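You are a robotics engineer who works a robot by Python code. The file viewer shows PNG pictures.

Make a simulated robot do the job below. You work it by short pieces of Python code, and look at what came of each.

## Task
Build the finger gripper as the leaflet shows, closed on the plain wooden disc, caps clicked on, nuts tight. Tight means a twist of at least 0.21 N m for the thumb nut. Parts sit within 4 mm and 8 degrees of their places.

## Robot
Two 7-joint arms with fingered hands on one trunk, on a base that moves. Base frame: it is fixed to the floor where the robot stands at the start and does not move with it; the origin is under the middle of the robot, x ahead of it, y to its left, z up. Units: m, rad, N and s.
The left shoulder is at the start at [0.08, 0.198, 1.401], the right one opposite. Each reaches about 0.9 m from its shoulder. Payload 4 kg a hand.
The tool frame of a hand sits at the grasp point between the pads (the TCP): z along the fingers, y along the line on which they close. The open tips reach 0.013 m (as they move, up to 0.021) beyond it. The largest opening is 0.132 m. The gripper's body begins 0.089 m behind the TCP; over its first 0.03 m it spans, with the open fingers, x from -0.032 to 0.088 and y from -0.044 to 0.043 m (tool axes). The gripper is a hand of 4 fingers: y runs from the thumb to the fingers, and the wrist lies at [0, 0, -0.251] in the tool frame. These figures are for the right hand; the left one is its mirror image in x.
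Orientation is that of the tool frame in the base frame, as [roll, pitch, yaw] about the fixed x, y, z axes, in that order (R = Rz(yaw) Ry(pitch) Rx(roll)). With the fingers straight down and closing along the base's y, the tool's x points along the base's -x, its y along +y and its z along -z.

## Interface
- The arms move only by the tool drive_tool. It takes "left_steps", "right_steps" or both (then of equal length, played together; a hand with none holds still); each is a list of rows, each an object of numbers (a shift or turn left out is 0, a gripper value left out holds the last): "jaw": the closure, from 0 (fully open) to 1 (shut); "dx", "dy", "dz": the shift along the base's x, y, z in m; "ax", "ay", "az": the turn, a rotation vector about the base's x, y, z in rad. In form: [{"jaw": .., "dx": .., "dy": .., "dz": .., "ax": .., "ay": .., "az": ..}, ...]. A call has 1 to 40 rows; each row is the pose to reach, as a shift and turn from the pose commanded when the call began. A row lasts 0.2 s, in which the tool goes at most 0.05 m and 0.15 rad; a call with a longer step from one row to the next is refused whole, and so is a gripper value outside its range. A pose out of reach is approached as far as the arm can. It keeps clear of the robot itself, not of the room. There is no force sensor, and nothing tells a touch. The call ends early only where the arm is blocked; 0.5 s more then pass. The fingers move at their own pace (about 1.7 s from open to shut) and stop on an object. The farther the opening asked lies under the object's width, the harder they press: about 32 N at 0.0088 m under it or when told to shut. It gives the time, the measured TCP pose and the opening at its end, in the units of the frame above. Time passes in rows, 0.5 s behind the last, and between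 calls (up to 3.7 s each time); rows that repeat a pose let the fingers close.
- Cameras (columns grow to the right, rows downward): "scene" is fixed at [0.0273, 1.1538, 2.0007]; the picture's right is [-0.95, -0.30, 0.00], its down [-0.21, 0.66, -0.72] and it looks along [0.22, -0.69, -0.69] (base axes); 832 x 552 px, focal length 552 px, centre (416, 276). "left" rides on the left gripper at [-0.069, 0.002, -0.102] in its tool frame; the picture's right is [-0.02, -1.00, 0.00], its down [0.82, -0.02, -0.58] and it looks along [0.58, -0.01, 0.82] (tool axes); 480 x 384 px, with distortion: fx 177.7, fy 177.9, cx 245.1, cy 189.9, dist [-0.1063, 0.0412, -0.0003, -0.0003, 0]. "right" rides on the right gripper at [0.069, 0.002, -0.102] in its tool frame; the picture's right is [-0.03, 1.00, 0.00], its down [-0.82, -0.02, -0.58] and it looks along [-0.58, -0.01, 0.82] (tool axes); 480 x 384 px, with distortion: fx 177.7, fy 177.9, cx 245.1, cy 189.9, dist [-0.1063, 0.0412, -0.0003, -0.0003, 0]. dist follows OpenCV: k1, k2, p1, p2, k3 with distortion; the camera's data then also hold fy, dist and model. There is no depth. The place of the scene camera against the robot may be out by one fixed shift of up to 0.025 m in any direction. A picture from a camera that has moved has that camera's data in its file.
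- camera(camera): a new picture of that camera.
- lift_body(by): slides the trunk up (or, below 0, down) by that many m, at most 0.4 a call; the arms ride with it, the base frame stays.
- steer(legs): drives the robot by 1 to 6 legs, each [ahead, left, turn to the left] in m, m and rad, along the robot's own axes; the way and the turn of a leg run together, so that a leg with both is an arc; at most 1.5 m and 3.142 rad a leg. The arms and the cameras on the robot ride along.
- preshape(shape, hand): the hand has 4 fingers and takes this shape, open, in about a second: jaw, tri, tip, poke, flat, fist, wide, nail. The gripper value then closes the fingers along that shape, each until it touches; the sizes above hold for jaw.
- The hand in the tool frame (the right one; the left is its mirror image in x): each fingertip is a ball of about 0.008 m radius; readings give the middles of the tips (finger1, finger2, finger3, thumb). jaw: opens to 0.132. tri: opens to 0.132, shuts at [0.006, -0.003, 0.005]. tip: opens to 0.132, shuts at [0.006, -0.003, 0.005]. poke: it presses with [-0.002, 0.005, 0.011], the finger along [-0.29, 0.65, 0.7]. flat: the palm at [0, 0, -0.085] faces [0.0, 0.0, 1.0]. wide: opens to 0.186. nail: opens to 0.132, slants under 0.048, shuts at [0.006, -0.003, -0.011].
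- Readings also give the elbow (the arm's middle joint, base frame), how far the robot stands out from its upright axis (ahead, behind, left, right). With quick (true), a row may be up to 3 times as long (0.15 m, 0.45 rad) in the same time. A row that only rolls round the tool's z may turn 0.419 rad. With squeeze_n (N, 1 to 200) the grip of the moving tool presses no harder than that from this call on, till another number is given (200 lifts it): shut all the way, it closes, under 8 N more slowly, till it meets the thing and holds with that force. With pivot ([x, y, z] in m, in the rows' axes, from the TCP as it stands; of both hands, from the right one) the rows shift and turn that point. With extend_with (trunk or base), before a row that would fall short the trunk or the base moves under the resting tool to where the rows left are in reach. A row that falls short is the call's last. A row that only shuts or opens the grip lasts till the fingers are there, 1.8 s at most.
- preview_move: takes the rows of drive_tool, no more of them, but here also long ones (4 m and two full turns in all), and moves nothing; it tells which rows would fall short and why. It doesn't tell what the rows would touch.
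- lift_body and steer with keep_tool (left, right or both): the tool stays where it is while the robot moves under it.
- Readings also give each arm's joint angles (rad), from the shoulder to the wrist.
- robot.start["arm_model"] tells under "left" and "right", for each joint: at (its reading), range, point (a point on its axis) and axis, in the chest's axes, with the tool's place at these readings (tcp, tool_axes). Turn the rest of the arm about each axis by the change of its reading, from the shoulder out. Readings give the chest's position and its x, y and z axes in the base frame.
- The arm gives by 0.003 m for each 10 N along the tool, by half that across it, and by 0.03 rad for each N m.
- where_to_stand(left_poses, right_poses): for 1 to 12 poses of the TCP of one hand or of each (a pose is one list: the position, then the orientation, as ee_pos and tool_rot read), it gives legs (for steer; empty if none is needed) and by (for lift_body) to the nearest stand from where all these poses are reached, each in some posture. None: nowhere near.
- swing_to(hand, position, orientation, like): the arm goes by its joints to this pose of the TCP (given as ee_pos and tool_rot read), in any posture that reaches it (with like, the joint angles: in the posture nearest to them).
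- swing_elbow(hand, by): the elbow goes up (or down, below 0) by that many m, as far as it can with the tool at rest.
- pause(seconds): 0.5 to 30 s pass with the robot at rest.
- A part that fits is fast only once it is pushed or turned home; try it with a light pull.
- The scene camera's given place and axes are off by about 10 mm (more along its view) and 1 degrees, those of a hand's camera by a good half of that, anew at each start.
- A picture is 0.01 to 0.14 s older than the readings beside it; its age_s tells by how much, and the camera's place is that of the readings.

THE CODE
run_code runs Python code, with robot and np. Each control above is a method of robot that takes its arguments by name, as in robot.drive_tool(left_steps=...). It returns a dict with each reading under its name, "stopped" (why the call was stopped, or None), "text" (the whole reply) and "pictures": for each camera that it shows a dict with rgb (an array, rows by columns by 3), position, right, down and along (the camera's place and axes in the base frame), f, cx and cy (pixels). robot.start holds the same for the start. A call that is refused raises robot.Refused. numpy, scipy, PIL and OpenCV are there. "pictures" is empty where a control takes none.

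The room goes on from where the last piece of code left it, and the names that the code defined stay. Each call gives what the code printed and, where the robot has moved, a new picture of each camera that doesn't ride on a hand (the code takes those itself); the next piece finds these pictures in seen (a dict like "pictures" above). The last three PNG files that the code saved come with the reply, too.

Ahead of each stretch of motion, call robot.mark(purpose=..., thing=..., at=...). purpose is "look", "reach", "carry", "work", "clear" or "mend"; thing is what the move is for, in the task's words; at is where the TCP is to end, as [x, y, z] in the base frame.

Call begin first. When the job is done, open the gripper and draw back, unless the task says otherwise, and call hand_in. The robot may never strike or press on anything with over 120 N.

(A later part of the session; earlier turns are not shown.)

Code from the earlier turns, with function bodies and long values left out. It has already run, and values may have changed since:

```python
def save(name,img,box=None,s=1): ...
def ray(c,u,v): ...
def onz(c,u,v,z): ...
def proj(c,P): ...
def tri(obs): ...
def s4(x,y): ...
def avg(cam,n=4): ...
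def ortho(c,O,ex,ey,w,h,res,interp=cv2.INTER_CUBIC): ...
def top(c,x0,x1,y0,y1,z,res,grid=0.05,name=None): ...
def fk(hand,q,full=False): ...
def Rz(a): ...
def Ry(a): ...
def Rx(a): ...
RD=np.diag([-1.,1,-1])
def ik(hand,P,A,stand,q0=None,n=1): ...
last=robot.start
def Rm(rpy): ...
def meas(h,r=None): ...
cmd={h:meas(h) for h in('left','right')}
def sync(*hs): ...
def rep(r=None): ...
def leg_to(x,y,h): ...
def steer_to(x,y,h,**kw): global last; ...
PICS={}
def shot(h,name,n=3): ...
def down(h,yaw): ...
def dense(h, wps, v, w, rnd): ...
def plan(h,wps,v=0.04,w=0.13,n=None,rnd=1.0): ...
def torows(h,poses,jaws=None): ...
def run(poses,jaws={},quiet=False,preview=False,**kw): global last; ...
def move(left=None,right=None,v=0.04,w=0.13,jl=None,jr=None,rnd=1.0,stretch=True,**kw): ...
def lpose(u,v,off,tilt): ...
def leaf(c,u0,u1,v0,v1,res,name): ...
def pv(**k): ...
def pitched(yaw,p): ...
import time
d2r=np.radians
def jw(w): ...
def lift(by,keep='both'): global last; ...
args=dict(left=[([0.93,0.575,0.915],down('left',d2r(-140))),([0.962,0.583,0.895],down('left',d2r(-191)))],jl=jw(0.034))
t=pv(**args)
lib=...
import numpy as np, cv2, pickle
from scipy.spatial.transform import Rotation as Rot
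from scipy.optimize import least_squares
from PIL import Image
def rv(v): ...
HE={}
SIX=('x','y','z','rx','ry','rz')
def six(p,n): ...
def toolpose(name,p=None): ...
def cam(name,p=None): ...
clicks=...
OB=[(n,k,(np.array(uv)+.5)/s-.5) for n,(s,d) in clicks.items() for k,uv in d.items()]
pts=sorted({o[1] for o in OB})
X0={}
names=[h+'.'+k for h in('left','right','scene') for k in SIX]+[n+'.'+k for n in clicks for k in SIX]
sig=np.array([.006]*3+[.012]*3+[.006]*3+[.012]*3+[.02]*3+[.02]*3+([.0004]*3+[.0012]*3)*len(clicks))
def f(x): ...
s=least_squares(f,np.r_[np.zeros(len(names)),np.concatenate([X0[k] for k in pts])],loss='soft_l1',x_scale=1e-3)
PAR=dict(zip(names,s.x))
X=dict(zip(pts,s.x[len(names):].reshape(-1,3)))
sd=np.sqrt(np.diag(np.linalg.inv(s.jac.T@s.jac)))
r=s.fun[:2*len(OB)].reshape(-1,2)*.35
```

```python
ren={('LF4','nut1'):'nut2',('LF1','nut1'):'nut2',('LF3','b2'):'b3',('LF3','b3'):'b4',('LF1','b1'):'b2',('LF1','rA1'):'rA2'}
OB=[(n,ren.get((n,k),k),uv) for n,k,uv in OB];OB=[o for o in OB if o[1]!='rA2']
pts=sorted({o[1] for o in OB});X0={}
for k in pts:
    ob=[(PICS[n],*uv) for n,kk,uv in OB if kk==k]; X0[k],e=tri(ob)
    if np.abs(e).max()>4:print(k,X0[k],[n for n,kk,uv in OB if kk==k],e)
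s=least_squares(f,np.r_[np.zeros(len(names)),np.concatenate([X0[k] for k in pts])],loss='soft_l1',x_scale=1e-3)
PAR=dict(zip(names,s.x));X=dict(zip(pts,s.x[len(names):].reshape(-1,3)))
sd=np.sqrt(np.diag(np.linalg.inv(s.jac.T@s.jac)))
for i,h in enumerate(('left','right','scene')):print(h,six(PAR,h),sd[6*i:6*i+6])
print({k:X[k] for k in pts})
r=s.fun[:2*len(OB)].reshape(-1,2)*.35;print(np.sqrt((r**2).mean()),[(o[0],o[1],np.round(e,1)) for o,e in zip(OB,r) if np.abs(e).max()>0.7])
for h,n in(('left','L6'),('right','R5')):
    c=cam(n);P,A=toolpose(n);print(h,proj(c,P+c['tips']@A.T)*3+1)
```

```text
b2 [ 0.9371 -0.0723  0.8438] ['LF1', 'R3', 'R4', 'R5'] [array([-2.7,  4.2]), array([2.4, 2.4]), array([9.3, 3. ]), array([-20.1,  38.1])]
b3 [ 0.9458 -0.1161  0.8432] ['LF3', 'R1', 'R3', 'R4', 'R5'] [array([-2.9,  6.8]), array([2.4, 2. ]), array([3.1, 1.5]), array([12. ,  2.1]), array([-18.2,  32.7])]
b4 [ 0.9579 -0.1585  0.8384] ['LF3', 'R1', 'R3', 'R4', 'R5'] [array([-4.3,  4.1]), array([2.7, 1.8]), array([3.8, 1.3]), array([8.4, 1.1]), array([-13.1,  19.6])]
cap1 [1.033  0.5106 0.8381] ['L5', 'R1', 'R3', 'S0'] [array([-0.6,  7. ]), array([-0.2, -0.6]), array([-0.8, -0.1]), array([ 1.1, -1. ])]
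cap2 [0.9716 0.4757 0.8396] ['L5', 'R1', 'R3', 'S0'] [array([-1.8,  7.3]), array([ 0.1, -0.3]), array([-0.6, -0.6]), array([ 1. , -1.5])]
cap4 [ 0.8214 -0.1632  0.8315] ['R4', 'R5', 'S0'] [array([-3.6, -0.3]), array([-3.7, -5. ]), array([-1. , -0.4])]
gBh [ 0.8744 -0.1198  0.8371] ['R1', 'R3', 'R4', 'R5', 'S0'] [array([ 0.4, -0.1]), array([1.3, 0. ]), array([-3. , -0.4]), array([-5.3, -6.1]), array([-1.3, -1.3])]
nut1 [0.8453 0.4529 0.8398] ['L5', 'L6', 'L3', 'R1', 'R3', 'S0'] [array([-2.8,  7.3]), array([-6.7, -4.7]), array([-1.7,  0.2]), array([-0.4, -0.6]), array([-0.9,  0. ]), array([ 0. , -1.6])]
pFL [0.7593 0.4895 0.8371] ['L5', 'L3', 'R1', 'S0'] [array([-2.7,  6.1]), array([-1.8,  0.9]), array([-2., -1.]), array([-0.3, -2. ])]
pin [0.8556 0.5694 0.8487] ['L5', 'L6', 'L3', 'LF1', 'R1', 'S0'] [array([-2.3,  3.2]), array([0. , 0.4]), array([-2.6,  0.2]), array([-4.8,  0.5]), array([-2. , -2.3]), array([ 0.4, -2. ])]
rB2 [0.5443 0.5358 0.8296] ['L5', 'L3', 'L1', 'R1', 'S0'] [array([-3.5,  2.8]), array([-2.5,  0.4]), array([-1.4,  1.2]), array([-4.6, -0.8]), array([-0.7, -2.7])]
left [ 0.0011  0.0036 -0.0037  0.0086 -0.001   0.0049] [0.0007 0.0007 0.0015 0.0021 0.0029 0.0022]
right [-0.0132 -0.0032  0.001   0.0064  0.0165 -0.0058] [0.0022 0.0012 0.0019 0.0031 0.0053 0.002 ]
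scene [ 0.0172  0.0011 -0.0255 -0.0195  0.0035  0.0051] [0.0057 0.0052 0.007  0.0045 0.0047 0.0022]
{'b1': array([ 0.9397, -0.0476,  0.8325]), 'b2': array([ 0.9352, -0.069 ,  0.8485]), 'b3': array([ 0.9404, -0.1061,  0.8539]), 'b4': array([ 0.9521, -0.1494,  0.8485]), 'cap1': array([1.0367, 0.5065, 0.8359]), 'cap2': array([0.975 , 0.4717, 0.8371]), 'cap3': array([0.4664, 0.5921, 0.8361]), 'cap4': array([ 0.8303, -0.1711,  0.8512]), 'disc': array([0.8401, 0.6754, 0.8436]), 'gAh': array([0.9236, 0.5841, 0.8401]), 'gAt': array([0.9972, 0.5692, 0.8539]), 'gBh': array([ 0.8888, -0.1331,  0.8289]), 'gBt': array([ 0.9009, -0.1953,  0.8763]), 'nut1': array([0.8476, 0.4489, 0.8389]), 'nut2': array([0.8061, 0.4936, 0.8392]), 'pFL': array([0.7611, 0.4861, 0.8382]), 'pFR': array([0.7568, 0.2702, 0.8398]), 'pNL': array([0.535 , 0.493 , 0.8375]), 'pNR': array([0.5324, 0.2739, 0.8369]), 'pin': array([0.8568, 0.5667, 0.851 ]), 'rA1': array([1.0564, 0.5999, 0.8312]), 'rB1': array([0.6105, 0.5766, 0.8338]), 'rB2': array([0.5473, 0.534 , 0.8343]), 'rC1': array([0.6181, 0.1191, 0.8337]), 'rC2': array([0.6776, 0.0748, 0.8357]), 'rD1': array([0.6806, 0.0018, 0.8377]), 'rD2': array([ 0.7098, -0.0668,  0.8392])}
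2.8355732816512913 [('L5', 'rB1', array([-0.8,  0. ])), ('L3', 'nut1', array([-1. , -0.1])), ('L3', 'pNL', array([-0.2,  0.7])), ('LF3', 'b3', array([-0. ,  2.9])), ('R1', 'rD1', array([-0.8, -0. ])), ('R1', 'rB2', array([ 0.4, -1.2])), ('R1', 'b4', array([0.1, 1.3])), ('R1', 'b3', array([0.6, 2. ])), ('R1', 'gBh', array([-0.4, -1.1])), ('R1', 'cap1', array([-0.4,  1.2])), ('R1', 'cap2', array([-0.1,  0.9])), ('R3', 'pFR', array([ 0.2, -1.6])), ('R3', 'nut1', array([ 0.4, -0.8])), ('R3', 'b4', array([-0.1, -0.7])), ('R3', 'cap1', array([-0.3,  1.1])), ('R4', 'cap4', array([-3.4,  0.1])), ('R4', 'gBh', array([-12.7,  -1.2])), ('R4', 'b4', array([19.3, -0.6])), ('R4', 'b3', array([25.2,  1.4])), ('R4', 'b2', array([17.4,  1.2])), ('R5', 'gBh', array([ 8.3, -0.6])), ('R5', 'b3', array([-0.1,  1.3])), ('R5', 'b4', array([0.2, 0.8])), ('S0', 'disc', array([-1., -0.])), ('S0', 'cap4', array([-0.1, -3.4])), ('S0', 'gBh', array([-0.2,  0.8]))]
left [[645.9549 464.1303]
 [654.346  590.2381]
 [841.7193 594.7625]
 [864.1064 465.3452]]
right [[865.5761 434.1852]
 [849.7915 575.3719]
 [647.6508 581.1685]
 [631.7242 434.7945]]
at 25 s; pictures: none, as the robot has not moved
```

```python
ren={('R5','b2'):'b1',('R5','b3'):'b2',('R5','b4'):'b3'}
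OB=[(n,ren.get((n,k),k),uv) for n,k,uv in OB]
for k in pts:
    ob=[(PICS[n],*uv) for n,kk,uv in OB if kk==k]; X0[k],e=tri(ob)
    if np.abs(e).max()>4 and k[0]=='b':print(k,X0[k],[n for n,kk,uv in OB if kk==k],e)
s=least_squares(f,np.r_[np.zeros(len(names)),np.concatenate([X0[k] for k in pts])],loss='soft_l1',x_scale=1e-3)
PAR=dict(zip(names,s.x));X=dict(zip(pts,s.x[len(names):].reshape(-1,3)))
sd=np.sqrt(np.diag(np.linalg.inv(s.jac.T@s.jac)))
for i,h in enumerate(('left','right','scene')):print(h,six(PAR,h),sd[6*i:6*i+6])
print(' '.join(k+str(X[k]) for k in pts))
r=s.fun[:2*len(OB)].reshape(-1,2)*.35;print(np.sqrt((r**2).mean()),[(o[0],o[1],np.round(e,1)) for o,e in zip(OB,r) if np.abs(e).max()>0.7])
for h,n in(('left','L6'),('right','R5')):
    c=cam(n);P,A=toolpose(n);print(h,(proj(c,P+c['tips']@A.T)*3+1).round().tolist())
```

```text
b1 [ 0.9338 -0.0472  0.8351] ['R3', 'R4', 'R5'] [array([-0.2,  1.3]), array([-1.9,  0.8]), array([-4.2, -6.6])]
b2 [ 0.9433 -0.0862  0.8352] ['LF1', 'R3', 'R4', 'R5'] [array([-0.2,  0.4]), array([-0.2,  1.6]), array([-1.7,  0.8]), array([-4.1, -4.4])]
b3 [ 0.9547 -0.134   0.8334] ['LF3', 'R1', 'R3', 'R4', 'R5'] [array([0.6, 0.1]), array([-0.1,  0.8]), array([0. , 1.2]), array([-1.6,  0.3]), array([-4.1, -4.5])]
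left [0.0009 0.0018 0.0011 0.0016 0.0025 0.0007] [0.0006 0.0005 0.0008 0.0015 0.0026 0.0013]
right [-0.0008 -0.0041  0.0094  0.0071 -0.0034  0.0003] [0.0009 0.0007 0.0011 0.0021 0.003  0.0014]
scene [ 0.0165 -0.0057 -0.0039 -0.0052  0.0097  0.0022] [0.0051 0.0038 0.0052 0.003  0.004  0.0017]
b1[ 0.933  -0.0528  0.8276] b2[ 0.9423 -0.0912  0.8279] b3[ 0.9541 -0.1389  0.8275] b4[ 0.9634 -0.1777  0.8277] cap1[1.038  0.5069 0.8306] cap2[0.976  0.4716 0.8311] cap3[0.4638 0.5915 0.83  ] cap4[ 0.8225 -0.1673  0.8297] disc[0.8394 0.676  0.8391] gAh[0.9238 0.5849 0.8353] gAt[0.9978 0.5703 0.8492] gBh[ 0.875  -0.1249  0.8332] gBt[ 0.9028 -0.1958  0.8489] nut1[0.8472 0.4481 0.8329] nut2[0.8057 0.4934 0.8336] pFL[0.7603 0.4855 0.8318] pFR[0.7552 0.2677 0.8315] pNL[0.5317 0.4918 0.8306] pNR[0.5275 0.2735 0.8314] pin[0.8566 0.5671 0.8456] rA1[1.0571 0.6011 0.8266] rB1[0.6089 0.5762 0.827 ] rB2[0.5452 0.5332 0.8272] rC1[0.6113 0.12   0.8292] rC2[0.6717 0.0726 0.8274] rD1[ 0.6743 -0.0008  0.8286] rD2[ 0.7031 -0.0698  0.8304]
0.26322387327449576 [('L5', 'rB1', array([-1. ,  0.1])), ('L3', 'rB2', array([-0.4, -0.9])), ('L3', 'pNL', array([-0.3,  1.1])), ('LF1', 'gAh', array([-0.8, -0.1])), ('R1', 'pFL', array([-0.8, -0.2])), ('R4', 'gBt', array([-0.2,  0.8]))]
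left [[637.0, 471.0], [647.0, 600.0], [839.0, 606.0], [863.0, 474.0]]
right [[873.0, 495.0], [856.0, 626.0], [655.0, 632.0], [638.0, 496.0]]
at 25 s; pictures: none, as the robot has not moved
```

```python
def tile(ims,cols,name=None):
    h=max(i.shape[0] for i in ims);w=max(i.shape[1] for i in ims);rows=(len(ims)+cols-1)//cols
    o=np.zeros((rows*h,cols*w,3),np.uint8)
    for k,i in enumerate(ims):o[k//cols*h:k//cols*h+i.shape[0],k%cols*w:k%cols*w+i.shape[1]]=i
    if name:Image.fromarray(o).save(name)
    return o
def crop(n,u,v,r,s,gam=1):
    im=PICS[n]['rgb'];M=np.float32([[s,0,-(u-r)*s],[0,s,-(v-r)*s]])
    o=cv2.warpAffine(im,M,(int(2*r*s),int(2*r*s)),flags=cv2.INTER_CUBIC)
    return (255*(o/255.)**gam).astype(np.uint8)
tile([crop('LF4',45,90,35,7),crop('R5',40,75,40,6,.6),crop('R5',435,70,45,5.4,.5),crop('R3',340,105,50,4.9),crop('L3',412,178,25,9.8),crop('L6',205,25,30,8)],3,'a.png')
def topv(n,x,y,z,r,res,yaw=0,gam=1):
    ex=Rz(yaw)@[0,-1,0];ey=Rz(yaw)@[-1,0,0]
    o=ortho(cam(n),np.array([x,y,z])-r*ex-r*ey,ex,ey,2*r,2*r,res);return (255*(o/255.)**gam).astype(np.uint8)
tile([topv('L6',0.952,0.579,0.8275,0.06,0.0002,d2r(-11.2)),topv('R5',0.885,-0.151,0.8275,0.06,0.0002,d2r(-68.6))],2,'b.png')
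```

```text
at 25 s; pictures: a.png, b.png
```

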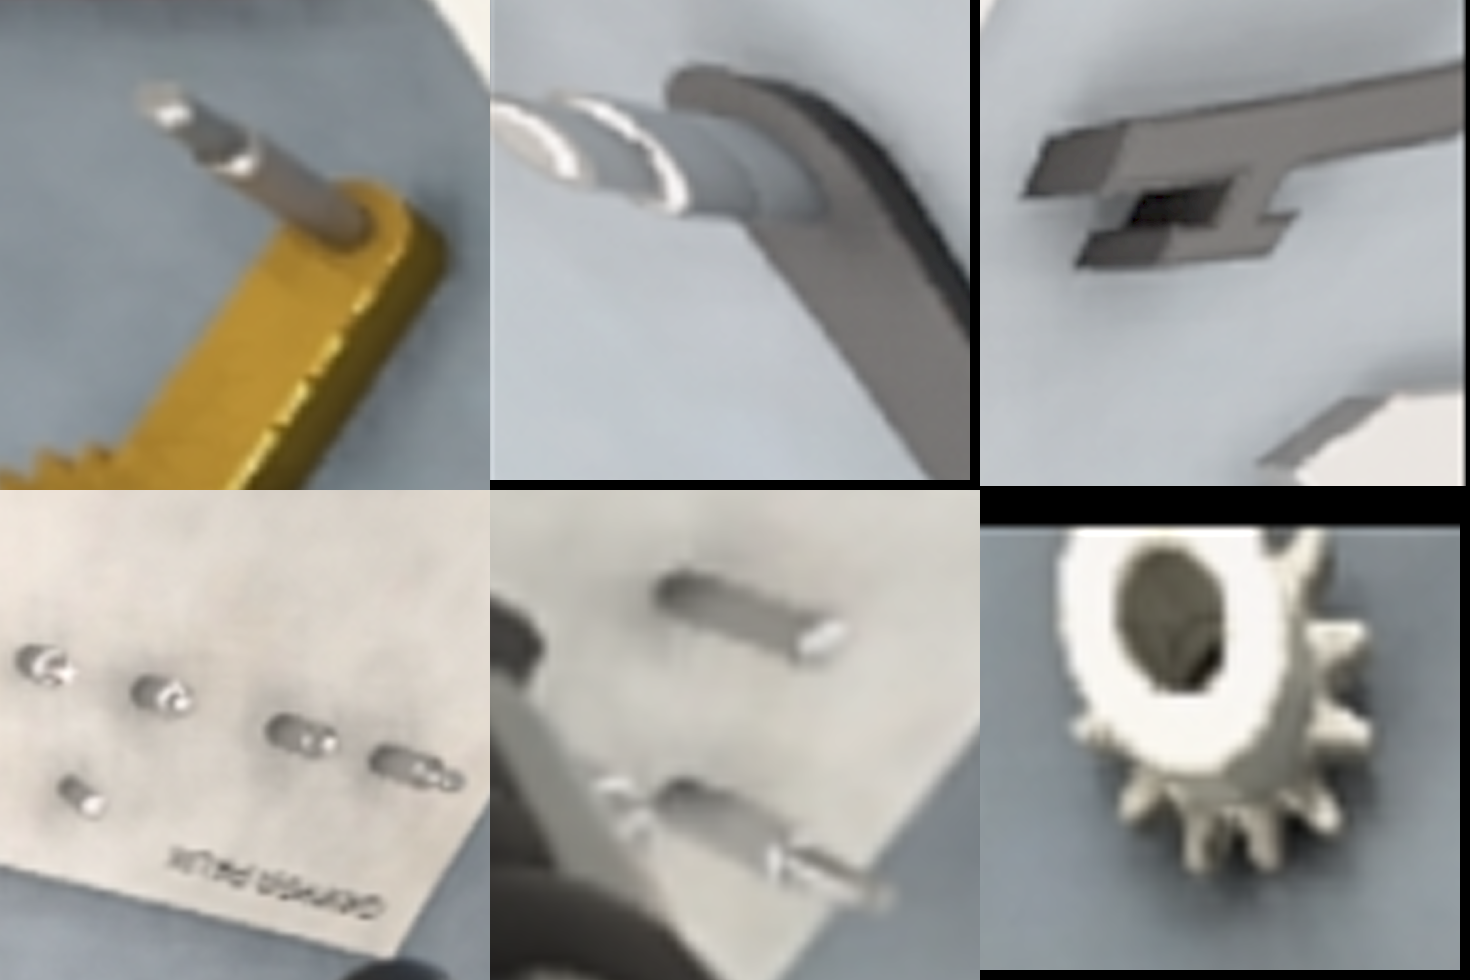

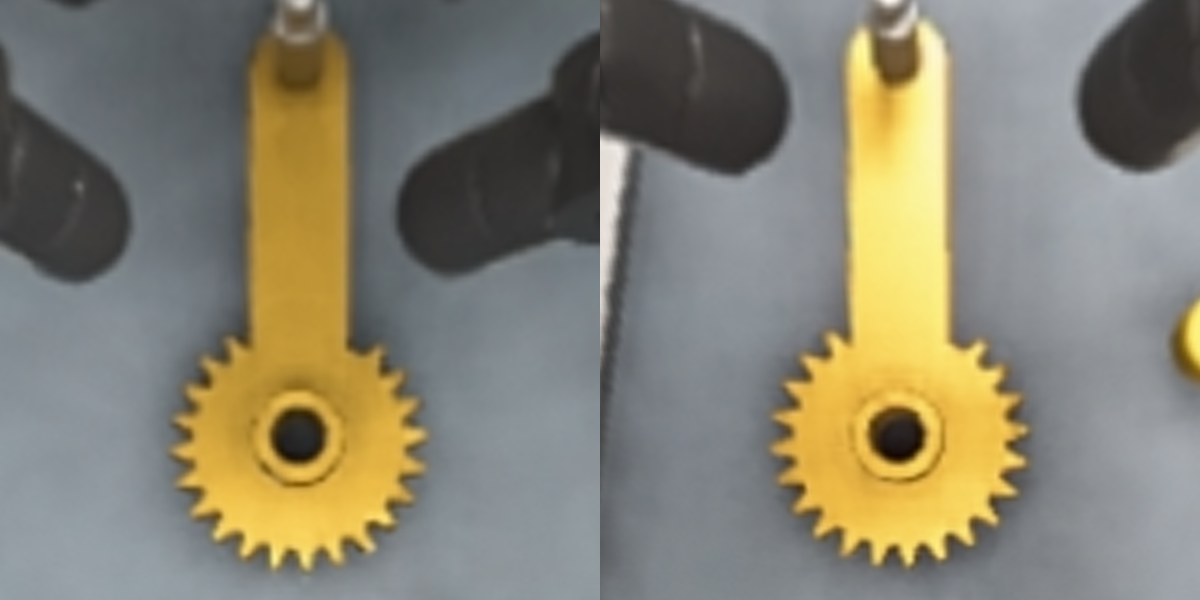

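```python
lib2=r'''
mm=1e-3
def circ(r,c=(0,0),n=28):
    a=np.arange(n)*2*np.pi/n; r=r*(1+0.33*(np.pi/n)**2); return np.c_[c[0]+r*np.cos(a),c[1]+r*np.sin(a)]
def subdiv(o,m=0.015):
    out=[]
    for a,b in zip(o,np.roll(o,-1,0)):
        k=max(1,int(np.ceil(np.linalg.norm(b-a)/m-1e-6)));out+=[a+(b-a)*i/k for i in range(k)]
    return np.array(out)
def arc(c,r,a0,a1,n=10):
    a=np.linspace(a0,a1,n);return np.c_[c[0]+r*np.cos(a),c[1]+r*np.sin(a)]
def stad(L,w): return subdiv(np.r_[arc((L,0),w/2,-np.pi/2,np.pi/2,12),arc((0,0),w/2,np.pi/2,1.5*np.pi,12)])
def rrect(x0,x1,y0,y1,r):
    return subdiv(np.r_[arc((x1-r,y0+r),r,-np.pi/2,0,5),arc((x1-r,y1-r),r,0,np.pi/2,5),arc((x0+r,y1-r),r,np.pi/2,np.pi,5),arc((x0+r,y0+r),r,np.pi,1.5*np.pi,5)])
def teeth(n,ro,ri,wt,wr,ph):
    o=[]
    for k in range(n):
        a=ph+k*2*np.pi/n
        for r,w in((ri,-wr),(ro,-wt),(ro,wt),(ri,wr)): o.append((a+w/2/r,r))
    return np.array(o)
DIM={'L':76,'t':6,'g.w':20,'g.ro':26,'g.ri':21.5,'g.wt':.8,'g.wr':3.6,'g.ph':-1.7,'g.hub':9,'g.hh':13,'g.hole':5.5,'pin.r':5,'pin.h':20,'pin.r2':3.3,'pin.h2':28,
 'd.w':18,'d.hub':8.5,'r.w':18,'r.hole':5.5,'r.t':6,'b.L':76,'b.w':22,'b.r':8,'b.t':6,'b.hole':3.5,'a':24.4,'b':64.2,'cap.r':9,'cap.h':10,'nut.r':14,'nut.h':10,'nut.hole':3.1,
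 'p.ro':14,'p.ri':9.5,'p.t':6,'p.r':9,'p.h':24,'p.hole':4.3,'disc.r':25,'disc.h':18,
 'pl.t':10,'pl.w':109,'pl.x0':-166,'pl.x1':63,'bl.w':80,'bl.x0':-162,'bl.x1':-87,'bl.h':4,'rec.x':-123,'rec.r':27,'rec.d':1.5,'post.r':5,'post.h':20,'post.r2':3,'post.h2':26,'post.h3':34,'pp.x':34,'pp.y':-37,'pp.r':4,'pp.h':24}
for k,v in DIM.items(): PAR.setdefault('#'+k,v*mm)
def shape(kind,D):
    # prisms: (outline,holes,z0,z1,class)
    if kind in('gear','dark'):
        L=D('L');t=D('t')
        if kind=='gear':
            w=D('g.w');T=teeth(24,D('g.ro'),D('g.ri'),D('g.wt'),D('g.wr'),D('g.ph')/0.024+3*np.pi/12*0)
            xy=np.c_[T[:,1]*np.cos(T[:,0]),T[:,1]*np.sin(T[:,0])]
            keep=(T[:,0]>0.53)&(T[:,0]<2*np.pi-0.47);xy=xy[keep];x0=np.sqrt(D('g.ri')**2-w*w/4)
            o=subdiv(np.r_[xy,[[x0,-w/2]],arc((L,0),w/2,-np.pi/2,np.pi/2,12),[[x0,w/2]]]);hub=D('g.hub')
        else: o=stad(L,D('d.w'));hub=D('d.hub')
        H=[circ(D('g.hole'))]
        return [(o,H,0,t,kind),(circ(hub),H,t,D('g.hh'),kind+'h'),(circ(D('pin.r'),(L,0),20),[],t,D('pin.h'),'pin'),(circ(D('pin.r2'),(L,0),16),[],D('pin.h'),D('pin.h2'),'pin2')]
    if kind=='red': return [(stad(D('L'),D('r.w')),[circ(D('r.hole')),circ(D('r.hole'),(D('L'),0))],0,D('r.t'),kind)]
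    if kind=='bridge': return [(rrect(-D('b.L'),D('b.L'),-D('b.w')/2,D('b.w')/2,D('b.r')),[circ(D('b.hole'),(x,0),16) for x in(-D('b'),-D('a'),D('a'),D('b'))],0,D('b.t'),kind)]
    if kind=='cap': return [(circ(D('cap.r')),[],0,D('cap.h'),kind)]
    if kind=='nut': return [(circ(D('nut.r'),n=36),[circ(D('nut.hole'),n=16)],0,D('nut.h'),kind)]
    if kind=='disc': return [(circ(D('disc.r'),n=48),[],0,D('disc.h'),kind)]
    if kind=='pinion':
        T=teeth(12,D('p.ro'),D('p.ri'),D('g.wt'),D('g.wr'),0);H=[circ(D('p.hole'),n=20)]
        return [(np.c_[T[:,1]*np.cos(T[:,0]),T[:,1]*np.sin(T[:,0])],H,0,D('p.t'),kind),(circ(D('p.r')),H,D('p.t'),D('p.h'),kind+'h')]
    if kind in('plate','posts','palm'):
        o=[]
        if kind!='posts':
            B=rrect(D('bl.x0'),D('bl.x1'),-D('bl.w'),D('bl.w'),0.003)
            o=[(rrect(D('pl.x0'),D('pl.x1'),-D('pl.w'),D('pl.w'),0.0005),[],-D('pl.t'),0,'plate'),(B,[],0,D('bl.h')-D('rec.d'),'blue'),(B,[circ(D('rec.r'),(D('rec.x'),0),48)],D('bl.h')-D('rec.d'),D('bl.h'),'blue')]
        if kind!='palm':
            for y,h in((D('b'),'post.h3'),(D('a'),'post.h2'),(-D('a'),'post.h2'),(-D('b'),'post.h3')):
                o+=[(circ(D('post.r'),(0,y),20),[],0,D('post.h'),'post'),(circ(D('post.r2'),(0,y),16),[],D('post.h'),D(h),'post2')]
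            o+=[(circ(D('pp.r'),(D('pp.x'),D('pp.y')),20),[],0,D('pp.h'),'post')]
        return o
    return EXTRA[kind](D)
EXTRA=globals().get('EXTRA',{});OBJ=globals().get('OBJ',{})
def obj(name,kind,x,y,yaw=0,z=0,parent='table'):
    OBJ[name]=(kind,parent)
    for k,v in zip(SIX,(x,y,z,0,0,yaw)):PAR[name+'.'+k]=float(v)
def opose(name,pic=None,p=None):
    p=PAR if p is None else p;kind,par=OBJ[name];e=six(p,name);R=Rz(e[5])@Ry(e[4])@Rx(e[3]);t=e[:3]
    if par=='table': return t+[0,0,p.get('table',0.8215)],R
    if par in('left','right'):
        c=PICS[pic]
        P,A=toolpose(pic,p) if c.get('hand')==par else c['other']
        A=A@RD      # hand frame with z up; equals base axes at yaw 0
    else: P,A=opose(par,pic,p)
    return P+A@t,A@R
class Track(dict):
    def __init__(s,d): super().__init__(d);s.used=set()
    def get(s,k,d=None): s.used.add(k);return dict.get(s,k,d)
NDIR=12
def idimage(pic,objs,box,SS,p,classes):
    c=cam(pic,p);x0,y0,x1,y1=box;im=np.zeros(((y1-y0)*SS,(x1-x0)*SS),np.uint8);C=c['position'];items=[]
    D=lambda k:p.get('#'+k)
    for on in objs:
        on,_,sub=on.partition(':')
        t,R=opose(on,pic,p)
        for o,H,z0,z1,cl in shape(sub or OBJ[on][0],D):
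            if cl not in classes: classes[cl]=len(classes)
            zc=(R@np.r_[o.mean(0),0]+t)[2]
            items.append((o,H,z0,z1,classes[cl],t,R,zc))
    lv=np.unique(np.round([it[7]+it[k] for it in items for k in(2,3)],3));draw=[]
    def px(o,z,t,R):
        W=np.c_[o,np.full(len(o),z)]@R.T+t;q=W-C;dep=q@c['along'];rad=np.hypot(q@c['right'],q@c['down'])
        W=W+np.maximum(rad/2.6-dep,0)[:,None]*c['along']
        return np.clip(((proj(c,W)-[x0,y0]+.5)*SS-.5)*16,-3e5,3e5).round().astype(np.int32)
    for o,H,z0,z1,cl,t,R,zc in items:
        zs=[z0]+[l-zc for l in lv if z0+.0012<l-zc<z1-.0012]+[z1];Cl=R.T@(C-t);tops=[]
        for k,ring in enumerate([o]+H):
            nx=np.roll(ring,-1,0);e=nx-ring;area=np.sum(ring[:,0]*nx[:,1]-ring[:,1]*nx[:,0])
            n=np.c_[e[:,1],-e[:,0]]*np.sign(area)*(1 if k==0 else -1);mid=(ring+nx)/2
            vis=np.nonzero(((Cl[:2]-mid)*n).sum(1)>0)[0];dist=np.linalg.norm(mid-Cl[:2],axis=1)
            di=np.round((np.arctan2(n[:,1],n[:,0]))/(2*np.pi)*NDIR).astype(int)%NDIR
            U=[px(ring,z,t,R) for z in zs];tops.append(U[-1])
            for j in range(len(zs)-1):
                Q=np.stack([U[j],np.roll(U[j],-1,0),np.roll(U[j+1],-1,0),U[j+1]],1);key=round(zc+zs[j+1],3)
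                for i in vis: draw.append((key,0,-dist[i],Q[i],1+cl*(NDIR+2)+(2+di[i] if k==0 else 1)))
        draw.append((round(zc+z1,3),1,0,tops,1+cl*(NDIR+2)))
    draw.sort(key=lambda d:d[:3])
    for _,k,_,Q,i in draw:
        if k: cv2.fillPoly(im,Q,int(i),8,4)
        else: cv2.fillConvexPoly(im,Q,int(i),8,4)
    return im
PSF={'left':0.65,'right':0.55,'scene':0.5}
def feat(im,sg):
    im=cv2.GaussianBlur(im,(0,0),sg,borderType=cv2.BORDER_REPLICATE)
    return np.stack([cv2.Sobel(im,cv2.CV_32F,1,0,ksize=1),cv2.Sobel(im,cv2.CV_32F,0,1,ksize=1)],2)
def handmask(pic,thr=None):
    im=cv2.GaussianBlur(PICS[pic]['rgb'],(0,0),.6).astype(int);mx=im.max(2);sat=mx-im.min(2)
    m=((mx<(thr or 92))&(sat<22)).astype(np.uint8);m=cv2.morphologyEx(m,cv2.MORPH_OPEN,np.ones((5,5),np.uint8))
    n,lab=cv2.connectedComponents(m);ids=np.unique(lab[330:350,100:380]);m=np.isin(lab,ids[ids>0]).astype(np.uint8)
    return cv2.morphologyEx(m,cv2.MORPH_CLOSE,np.ones((7,7),np.uint8))
class Term:
    def __init__(s,pic,objs,focus=None,r=None,hand=True,excl=(),incl=None,sd=0.1,SS=5,thr=None,dil=5):
        s.pic=pic;s.objs=[objs] if isinstance(objs,str) else list(objs);s.sd=sd;s.SS=SS;c=PICS[pic];Hh,Ww=c['rgb'].shape[:2]
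        full=idimage(pic,[focus] if isinstance(focus,str) else (focus or s.objs),(0,0,Ww,Hh),1,PAR,{})>0
        m=cv2.dilate(full.astype(np.uint8),cv2.getStructuringElement(cv2.MORPH_ELLIPSE,(2*(r or 6)+1,)*2))
        if incl is not None:
            k=np.zeros_like(m)
            for e in incl: cv2.circle(k,(int(e[0]),int(e[1])),int(e[2]),1,-1)
            m&=k
        if hand and 'hand' in c: m[cv2.dilate(handmask(pic,thr),np.ones((dil,dil),np.uint8))>0]=0
        for e in excl:
            if np.ndim(e)==1: cv2.circle(m,(int(e[0]),int(e[1])),int(e[2]),0,-1)
            else: cv2.fillPoly(m,[np.int32(e)],0)
        m[:2]=0;m[-2:]=0;m[:,:2]=0;m[:,-2:]=0
        ys,xs=np.nonzero(m);s.box=(max(xs.min()-3,0),max(ys.min()-3,0),min(xs.max()+4,Ww),min(ys.max()+4,Hh))
        x0,y0,x1,y1=s.box;s.m=m[y0:y1,x0:x1]>0;s.I=c['rgb'][y0:y1,x0:x1].astype(np.float32);s.cl={};s.psf=PSF[c.get('hand','scene')]
    def ren(s,ids,lut):
        h,w=s.m.shape
        if lut.ndim==1: return cv2.resize(cv2.LUT(ids,lut),(w,h),interpolation=cv2.INTER_AREA)
        return cv2.resize(cv2.LUT(cv2.merge([ids]*3),lut[None]),(w,h),interpolation=cv2.INTER_AREA)
    def lin(s,free,sg,p=None):
        p=Track(p or PAR);ids=idimage(s.pic,s.objs,s.box,s.SS,p,s.cl);used=[k for k in free if k in p.used];p=dict(p);sr=np.hypot(sg,s.psf)
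        Ls=[];a=np.arange(NDIR)*2*np.pi/NDIR;cnt=np.bincount(ids.ravel(),minlength=256);pri=[]
        for k in range(len(s.cl)):
            b=1+k*(NDIR+2)
            for sl,v,w in((slice(b,b+1),1,0),(slice(b+1,b+2),1,0),(slice(b+2,b+2+NDIR),1,0),(slice(b+2,b+2+NDIR),np.cos(a),1),(slice(b+2,b+2+NDIR),np.sin(a),1)):
                if cnt[sl].sum(): l=np.zeros(256,np.float32);l[sl]=v;Ls.append(l);pri.append(0.3 if w else 0.02)
        B=np.stack([feat(s.ren(ids,l),sr)[s.m].ravel() for l in Ls],1);Y=feat(s.I,sg)[s.m].reshape(-1,3);w=np.ones(len(Y));Rg=np.diag(pri)
        for it in range(4):
            Bw=B*w[:,None];Hb=Bw.T@B+Rg;col=np.linalg.solve(Hb,Bw.T@Y);res=Y-B@col
            e=np.sqrt((res.reshape(-1,6)**2).sum(1));sc=0.35*np.percentile(np.sqrt((Y.reshape(-1,6)**2).sum(1)),95);w=np.repeat(1/(1+(e/sc)**2),2)
        lut=(np.array(Ls).T@col).astype(np.float32);s.lut=lut;F0=feat(s.ren(ids,lut),sr);sw=np.sqrt(w)[:,None]
        s.q=1-(res**2).sum()/(Y**2).sum()
        info=np.mean([((np.gradient(F0,axis=ax)[s.m].reshape(-1,3)*sw)**2).sum() for ax in(0,1)]);k=1/np.sqrt(info)/s.sd
        J=[];Bw=B*w[:,None];Hi=np.linalg.inv(Bw.T@B+Rg)
        for n in used:
            h=stepof(n)*max(1,sg);F=[]
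            for sgn in(1,-1):
                q=dict(p);q[n]=q.get(n,0)+sgn*h;F.append(feat(s.ren(idimage(s.pic,s.objs,s.box,s.SS,q,s.cl),lut),sr)[s.m].reshape(-1,3))
            d=(F[0]-F[1])/(2*h);d=d-B@(Hi@(Bw.T@d));J.append((d*sw).ravel()*k)
        J=np.array(J).reshape(len(used),-1).T if used else np.zeros((res.size,0));r=(res*sw).ravel()*k
        return used,J.T@J,J.T@r
    def show(s,S=None,size=500,gam=1,lines=True):
        x0,y0,x1,y1=s.box;S=S or max(2,min(10,int(size/max(x1-x0,y1-y0))))
        ids=idimage(s.pic,s.objs,s.box,S,PAR,{}).astype(int);g=np.where(ids==0,0,1+(ids-1)//(NDIR+2)*3+np.minimum((ids-1)%(NDIR+2),2))
        o=(255*(np.clip(cv2.resize(s.I,None,fx=S,fy=S,interpolation=cv2.INTER_CUBIC),0,255)/255)**gam).astype(np.uint8)
        e=np.zeros(g.shape,bool);e[:-1]|=g[:-1]!=g[1:];e[:,:-1]|=g[:,:-1]!=g[:,1:];M=cv2.resize(s.m.astype(np.uint8),None,fx=S,fy=S,interpolation=0)>0
        if lines: o[e&M]=o[e&M]*0.35+np.array([0,255,0])*0.65;o[e&~M]=o[e&~M]*0.6+np.array([255,0,255])*0.4
        cv2.putText(o,s.pic+' %.2f'%getattr(s,'q',0),(2,12),0,.45,(255,255,255),1);return o
def stepof(n):
    k=n.split('.')[-1]
    if n[0]=='#' or n=='table':return 2e-4
    return {'rx':.003,'ry':.003,'rz':.004,'f':.003,'cx':.3,'cy':.3,'k1':.002,'k2':.001}.get(k,2e-4)
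def fit(terms,free,sched=(2,1.2,.7,.7),verbose=True,extra=None):
    # free: dict name -> prior sd or (mean,sd)
    N=list(free);ix={n:i for i,n in enumerate(N)};mu=np.array([free[n][0] if isinstance(free[n],tuple) else PAR.get(n,0) for n in N]);sg0=np.array([free[n][1] if isinstance(free[n],tuple) else free[n] for n in N])
    for sg in sched:
        x=np.array([PAR.get(n,0) for n in N]);H=np.diag(1/sg0**2);g=(mu-x)/sg0**2
        for t in terms:
            u,h,b=t.lin(N,sg);i=[ix[n] for n in u]
            if i:H[np.ix_(i,i)]+=h;g[i]+=b
        if extra:
            r0=extra(PAR);J=np.array([(extra({**PAR,n:PAR.get(n,0)+1e-6})-r0)/1e-6 for n in N]).T;H+=J.T@J;g-=J.T@r0
        Cv=np.linalg.inv(H);d=Cv@g
        for n,v in zip(N,x+d*(1.15 if sg>1 else 1)):PAR[n]=float(v)
    SD=dict(zip(N,np.sqrt(np.diag(Cv))))
    if verbose:
        print(' '.join('%s=%.2f(%.2f|%.2f)'%((n,)+tuple(np.array([PAR[n],SD[n],d[ix[n]]])*(57.296 if n[0]!='#' and n.split('.')[-1] in('rx','ry','rz') else 1 if n.split('.')[-1] in('cx','cy') else 1e3))) for n in N if verbose==2 or n.split('.')[0] not in PICS))
        print('q',[(t.pic,round(float(t.q),2)) for t in terms])
    return SD
def F(name,keys='x y rz',s=.01,a=.2): return {name+'.'+k:(a if k[0]=='r' else s) for k in keys.split()}
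def FD(keys,s=.002): return {'#'+k:s for k in keys.split()}
def FP(pic,s=.0004,a=.0012): return {pic+'.'+k:(0,a if k[0]=='r' else s) for k in SIX}
def shows(terms,name='a.png',cols=3,**k): tile([t.show(**k) for t in terms],cols,name)
'''
open('lib2.py','w').write(lib2);exec(lib2)
PAR['table']=0.8215
def two(name,kind,a,b): d=X[b]-X[a];obj(name,kind,X[a][0],X[a][1],np.arctan2(d[1],d[0]))
two('gA0','gear','gAh','gAt');two('gB0','gear','gBh','gBt');two('rB0','red','rB1','rB2');two('rC0','red','rC1','rC2');two('rD0','red','rD1','rD2')
two('br0','bridge','b1','b4');m_=(X['b1']+X['b4'])/2;PAR['br0.x'],PAR['br0.y']=m_[:2]
for k in('cap1','cap2','cap3','cap4'):obj(k,'cap',*X[k][:2])
for k in('nut1','nut2'):obj(k,'nut',*X[k][:2])
obj('disc0','disc',*X['disc'][:2]);obj('pn0','pinion',*X['pin'][:2])
obj('pl','plate',0.6945,0.3785,-0.025,0.010)
t0=time.time()
T=[Term('L6','gA0'),Term('R5','gB0'),Term('LF4','gA0'),Term('R4','gB0'),Term('R1','pl',SS=3),Term('R3','pl',SS=3)]
fit(T[:4],{**F('gA0'),**F('gB0'),**FD('g.ph')})
print(time.time()-t0);shows(T)
```

```text
gA0.x=923.63(0.07|0.13) gA0.y=584.78(0.07|-0.02) gA0.rz=-11.72(0.11|0.00) gB0.x=875.10(0.07|0.02) gB0.y=-125.05(0.07|-0.03) gB0.rz=-68.34(0.09|0.00) #g.ph=-3.71(0.07|-0.67)
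q [('L6', 0.32), ('R5', 0.37), ('LF4', 0.49), ('R4', 0.63)]
1.70184326171875
at 25 s; pictures: a.png
```

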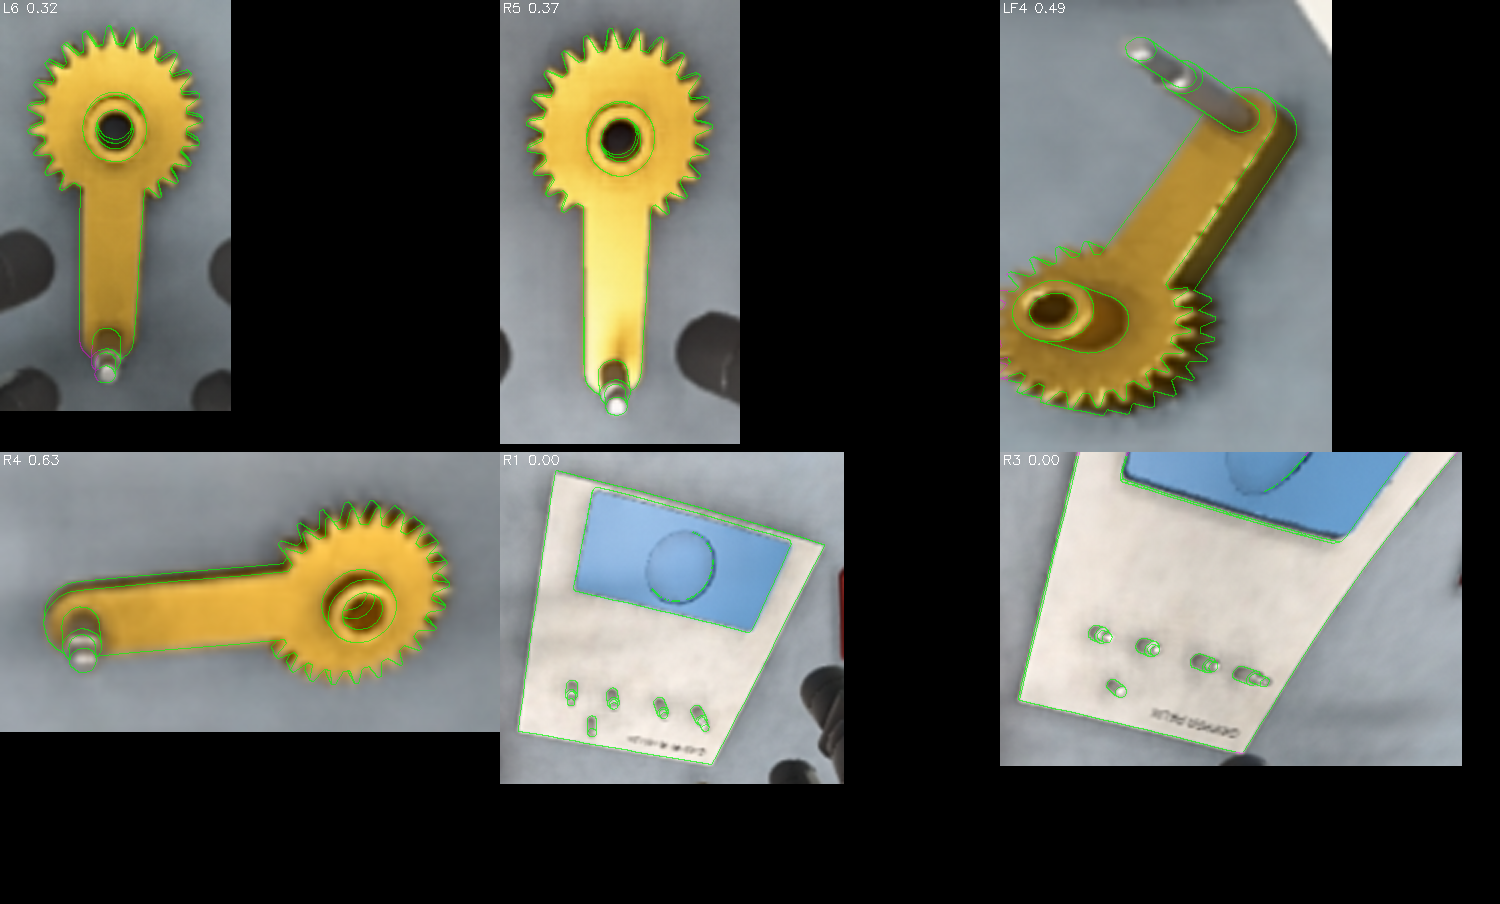

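```python
PAR['#g.ph']=0.00157
lib2=lib2.replace("keep=(T[:,0]>0.53)&(T[:,0]<2*np.pi-0.47)","keep=(T[:,0]>0.50)&(T[:,0]<2*np.pi-0.53)");open('lib2.py','w').write(lib2);exec(lib2)
def visible(pic,on,minpx=40):
    full=idimage(pic,[on],(0,0,480,384),1,PAR,{})>0
    hm=cv2.dilate(handmask(pic),np.ones((5,5),np.uint8))>0
    c=cam(pic);t,_=opose(on,pic)
    return full.sum()>minpx and (full&~hm).sum()>0.55*full.sum() and full[300:].sum()==0
cand={'L1':['rB0','cap3'],'L3':['rB0','cap3','nut1','nut2','pn0','disc0'],'LF4':['gA0','nut2'],'LF1':['gA0','nut2','pn0'],'LF3':['br0'],'L5':['cap1','cap2','nut1','nut2','pn0','disc0','gA0','rB0'],'L6':['gA0','nut1','pn0'],
'R1':['rB0','rC0','rD0','nut1','nut2','gB0'],'R2':['rC0','rD0','rB0','nut1','nut2','gB0','br0'],'R3':['rD0','rC0','gB0','br0','nut1'],'R4':['gB0','cap4','br0'],'R5':['gB0','cap4','br0'],'R6':['gB0','cap4']}
TT=[]
for pic,os_ in cand.items():
    for on in os_:
        if visible(pic,on): TT.append(Term(pic,on,r=4,sd=.1 if OBJ[on][0] in('gear','red','bridge') else .2))
for pic in('R1','R2','R3','L1','L3','L5'): TT.append(Term(pic,'pl:palm',SS=3,r=3,sd=.07,dil=9))
print(len(TT))
free={'table':.005}
for h in('left','right'): free.update({h+'.'+k:(0,.006 if k in'xyz' else .012) for k in SIX})
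for pic in {t.pic for t in TT}: free.update(FP(pic))
for on in('gA0','gB0','rB0','rC0','rD0','br0','pn0'):free.update(F(on))
for on in('cap1','cap2','cap3','cap4','nut1','nut2','disc0'):free.update(F(on,'x y'))
free.update(F('pl','x y z rz'))
free.update(FD('L t g.w g.ro g.ri g.ph g.hub g.hh g.hole pin.r pin.h pin.r2 pin.h2 r.w r.hole r.t b.L b.w b.t b.hole a b cap.r cap.h nut.r nut.h nut.hole p.ro p.r p.h p.hole disc.r disc.h pl.w pl.x0 bl.w bl.x0 bl.x1 bl.h rec.x rec.r'))
t0=time.time();SD=fit(TT,free,sched=(1.5,1,.7,.7));print(time.time()-t0)
print({pic:np.round(six(PAR,pic)*1e3,1).tolist() for pic in {t.pic for t in TT}})
```

```text
56
table=820.18(0.20|0.07) left.x=1.17(0.09|0.06) left.y=1.58(0.10|-0.03) left.z=0.90(0.15|0.01) left.rx=0.06(0.02|-0.01) left.ry=-0.03(0.02|-0.01) left.rz=0.11(0.03|-0.01) right.x=-0.99(0.07|0.01) right.y=-4.15(0.07|0.05) right.z=9.40(0.23|0.09) right.rx=0.37(0.02|0.00) right.ry=-0.06(0.02|0.00) right.rz=0.02(0.03|-0.00) gA0.x=923.87(0.16|-0.01) gA0.y=585.04(0.17|0.04) gA0.rz=-11.13(0.09|0.02) gB0.x=874.84(0.15|-0.00) gB0.y=-125.07(0.15|0.02) gB0.rz=-68.18(0.08|-0.01) rB0.x=608.25(0.16|-0.04) rB0.y=575.83(0.16|-0.07) rB0.rz=-145.90(0.10|0.02) rC0.x=611.87(0.17|0.03) rC0.y=118.39(0.17|-0.11) rC0.rz=-37.29(0.12|-0.00) rD0.x=674.99(0.16|-0.04) rD0.y=-2.64(0.17|-0.08) rD0.rz=-67.80(0.09|-0.02) br0.x=948.05(0.17|-0.02) br0.y=-115.05(0.17|-0.02) br0.rz=-76.41(0.07|-0.01) pn0.x=856.72(0.17|-0.03) pn0.y=567.33(0.17|-0.01) pn0.rz=3.04(0.39|0.35) cap1.x=1037.92(0.29|-0.05) cap1.y=506.72(0.23|0.09) cap2.x=976.63(0.25|-0.03) cap2.y=471.68(0.22|0.07) cap3.x=462.92(0.37|0.05) cap3.y=591.31(0.31|-0.07) cap4.x=822.39(0.19|-0.00) cap4.y=-167.39(0.20|0.03) nut1.x=847.30(0.16|-0.03) nut1.y=448.53(0.17|0.01) nut2.x=806.06(0.18|-0.00) nut2.y=493.57(0.17|-0.01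) disc0.x=839.70(0.25|-0.06) disc0.y=676.75(0.27|-0.07) pl.x=694.84(0.14|0.02) pl.y=378.22(0.14|-0.04) pl.z=10.74(0.11|-0.11) pl.rz=-1.40(0.03|0.02) #L=75.24(0.08|-0.06) #t=7.18(0.11|-0.11) #g.w=19.43(0.11|-0.03) #g.ro=25.89(0.09|-0.03) #g.ri=21.43(0.08|-0.02) #g.ph=1.56(0.05|0.00) #g.hub=8.43(0.08|-0.03) #g.hh=15.18(0.14|-0.11) #g.hole=5.56(0.09|0.01) #pin.r=5.02(0.17|-0.04) #pin.h=22.65(0.46|0.20) #pin.r2=2.72(0.20|-0.01) #pin.h2=29.81(0.23|-0.16) #r.w=19.32(0.07|0.03) #r.hole=5.25(0.06|0.00) #r.t=7.58(0.11|-0.16) #b.L=78.25(0.20|0.14) #b.w=23.45(0.10|0.00) #b.t=7.75(0.15|-0.15) #b.hole=3.61(0.08|0.01) #a=24.41(0.13|-0.00) #b=63.77(0.16|0.04) #cap.r=8.20(0.05|-0.01) #cap.h=10.69(0.23|-0.11) #nut.r=13.36(0.06|-0.00) #nut.h=13.42(0.14|-0.11) #nut.hole=3.50(0.08|-0.01) #p.ro=14.13(0.35|-0.02) #p.r=8.95(0.10|-0.00) #p.h=25.29(0.20|-0.11) #p.hole=4.37(0.10|-0.01) #disc.r=25.22(0.18|0.00) #disc.h=19.36(0.41|0.05) #pl.w=109.59(0.06|0.02) #pl.x0=-165.77(0.09|-0.00) #bl.w=80.71(0.12|0.12) #bl.x0=-162.29(0.15|-0.00) #bl.x1=-88.12(0.11|-0.14) #bl.h=5.54(0.10|0.07) #rec.x=-123.02(0.11|-0.04) #rec.r=27.55(0.08|0.09)
q [('L1', 0.87), ('L1', 0.94), ('L3', 0.85), ('L3', 0.95), ('L3', 0.9), ('L3', 0.93), ('L3', 0.91), ('L3', 0.89), ('LF4', 0.7), ('LF4', 0.67), ('LF1', 0.5), ('LF1', 0.83), ('LF3', 0.59), ('L5', 0.91), ('L5', 0.91), ('L5', 0.89), ('L5', 0.93), ('L5', 0.87), ('L5', 0.92), ('L5', 0.76), ('L5', 0.95), ('L6', 0.8), ('L6', 0.89), ('L6', 0.78), ('R1', 0.91), ('R1', 0.89), ('R1', 0.94), ('R1', 0.85), ('R1', 0.85), ('R1', 0.81), ('R2', 0.89), ('R2', 0.95), ('R2', 0.87), ('R2', 0.81), ('R2', 0.84), ('R2', 0.91), ('R2', 0.96), ('R3', 0.89), ('R3', 0.88), ('R3', 0.89), ('R3', 0.95), ('R3', 0.85), ('R4', 0.83), ('R4', 0.92), ('R4', 0.95), ('R5', 0.85), ('R5', 0.91), ('R5', 0.94), ('R6',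 0.84), ('R6', 0.9), ('R1', 0.67), ('R2', 0.67), ('R3', 0.64), ('L1', 0.77), ('L3', 0.71), ('L5', 0.67)]
37.726033449172974
{'LF4': [-0.1, 0.0, -0.2, -0.2, -0.0, 0.5], 'L6': [-0.2, -0.0, 0.7, -0.1, 0.1, -0.9], 'LF3': [-0.1, -0.0, 0.3, -0.9, 0.1, -0.3], 'L3': [0.7, 0.3, -0.4, 1.5, 0.0, 0.4], 'L5': [0.1, 0.5, -0.7, -0.9, 0.6, -0.3], 'L1': [-0.4, -0.4, 0.3, 0.3, -0.9, -0.0], 'R6': [-0.1, 0.1, 0.2, 0.1, -0.1, 0.0], 'R1': [-0.1, -0.5, 0.0, -0.4, 0.3, -0.4], 'R2': [-0.4, -0.3, -0.7, -0.4, -0.6, -1.2], 'R5': [-0.0, 0.0, 0.2, 0.2, 0.2, -0.6], 'R3': [0.7, 0.4, 0.9, 0.1, -1.8, 1.0], 'R4': [0.1, 0.1, -0.5, -0.0, 0.3, 0.2], 'LF1': [-0.2, -0.2, -0.2, -0.3, -0.0, 0.8]}
at 25 s; pictures: none, as the robot has not moved
```

```python
def shot(h,name,n=3):
    c=avg(h,n)
    if h!='scene':
        c['P'],c['A']=meas(h); c['tips']=np.array(last[h+'_fingertips']); c['cmd']=cmd[h]; c['hand']=h; c['q']=last[h+'_joint angles']; c['other']=meas('left' if h=='right' else 'right');c['w']=last[h+'_width']
    PICS[name]=c; return c
def dump():
    pickle.dump(dict(PAR=PAR,OBJ=OBJ,PICS=PICS,HE=HE),open('state.pkl','wb'))
def opt(name,x,y,z=0,pic=None):
    t,R=opose(name,pic);return t+R@np.array([x,y,z])
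def yawof(name,pic=None):
    R=opose(name,pic)[1];return np.arctan2(R[1,0],R[0,0])
def grip(l=None,r=None,n=1,**kw):
    H={h:j for h,j in(('left',l),('right',r)) if j is not None}
    return run({h:[cmd[h]]*n for h in H},{h:[j]*n for h,j in H.items()},**kw)
def safe(**args):
    t=pv(**{k:v for k,v in args.items() if k in('left','right','v','w','rnd','stretch','jl','jr')})
    if 'short' in t: print(t);raise RuntimeError('preview short')
    r=move(**args)
    if r['stopped']: raise RuntimeError('stopped')
    return r
cmd['left']=toolpose('L6');cmd['right']=toolpose('R6')
ZG=0.8338
PL=opt('gA0',.053,0);PL[2]=ZG;AL=down('left',yawof('gA0')+np.pi)
PR=opt('gB0',.053,0);PR[2]=ZG;AR=down('right',yawof('gB0'))
print(PL,PR)
safe(left=[(PL+[0,0,.025],AL,.025),(PL,AL,.008)],right=[(PR+[0,0,.025],AR,.025),(PR,AR,.008)])
shot('left','L7');shot('right','R7')
grip(1,1,squeeze_n=20)
print(last['left_fingertips'],last['right_fingertips'])
shot('left','L8');shot('right','R8')
tile([crop('L7',245,130,90,4),crop('R7',255,130,90,4),crop('L8',245,130,90,4),crop('R8',255,130,90,4)],2,'a.png');dump()
```

```text
[0.9759 0.5748 0.8338] [ 0.8945 -0.1743  0.8338]
t 27.8 stopped None base [0.383, 0.2218, 0.209] chest z 1.3546
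  left [0.9747 0.5743 0.835 ] rot [-3.139, -0.001, -0.193] w 0.0337 err mm [-1.2 -0.5  1.2] deg [ 0.13 -0.08  0.07] q [0.052, 0.805, 0.026, 0.651, 0.553, -1.784, -1.468]
  right [ 0.8948 -0.1743  0.8342] rot [-3.137, -0.002, 1.948] w 0.0332 err mm [ 0.3 -0.   0.4] deg [ 0.01  0.29 -0.21] q [0.712, 0.009, 0.71, 0.983, 2.421, 2.107, 1.538]
t 29.1 stopped None base [0.383, 0.2218, 0.209] chest z 1.3538
  left [0.9771 0.5732 0.8381] rot [-3.139, -0.003, -0.193] w 0.0133 err mm [ 1.2 -1.6  4.3] deg [ 0.11 -0.2   0.07] q [0.052, 0.805, 0.028, 0.654, 0.557, -1.789, -1.464]
  right [ 0.8943 -0.1749  0.8365] rot [-3.139, 0.0, 1.948] w 0.013 err mm [-0.2 -0.6  2.7] deg [-0.05  0.14 -0.21] q [0.71, 0.009, 0.712, 0.983, 2.419, 2.108, 1.536]
[[-0.0181, 0.0115, 0.0035], [0.0173, 0.0133, 0.0038], [0.0175, -0.0101, 0.0041], [-0.0171, -0.0096, 0.003]] [[0.0182, 0.0139, 0.0043], [-0.0178, 0.015, 0.0033], [-0.0171, -0.0119, 0.0043], [0.0178, -0.012, 0.005]]
at 29 s; pictures: scene, a.png
```

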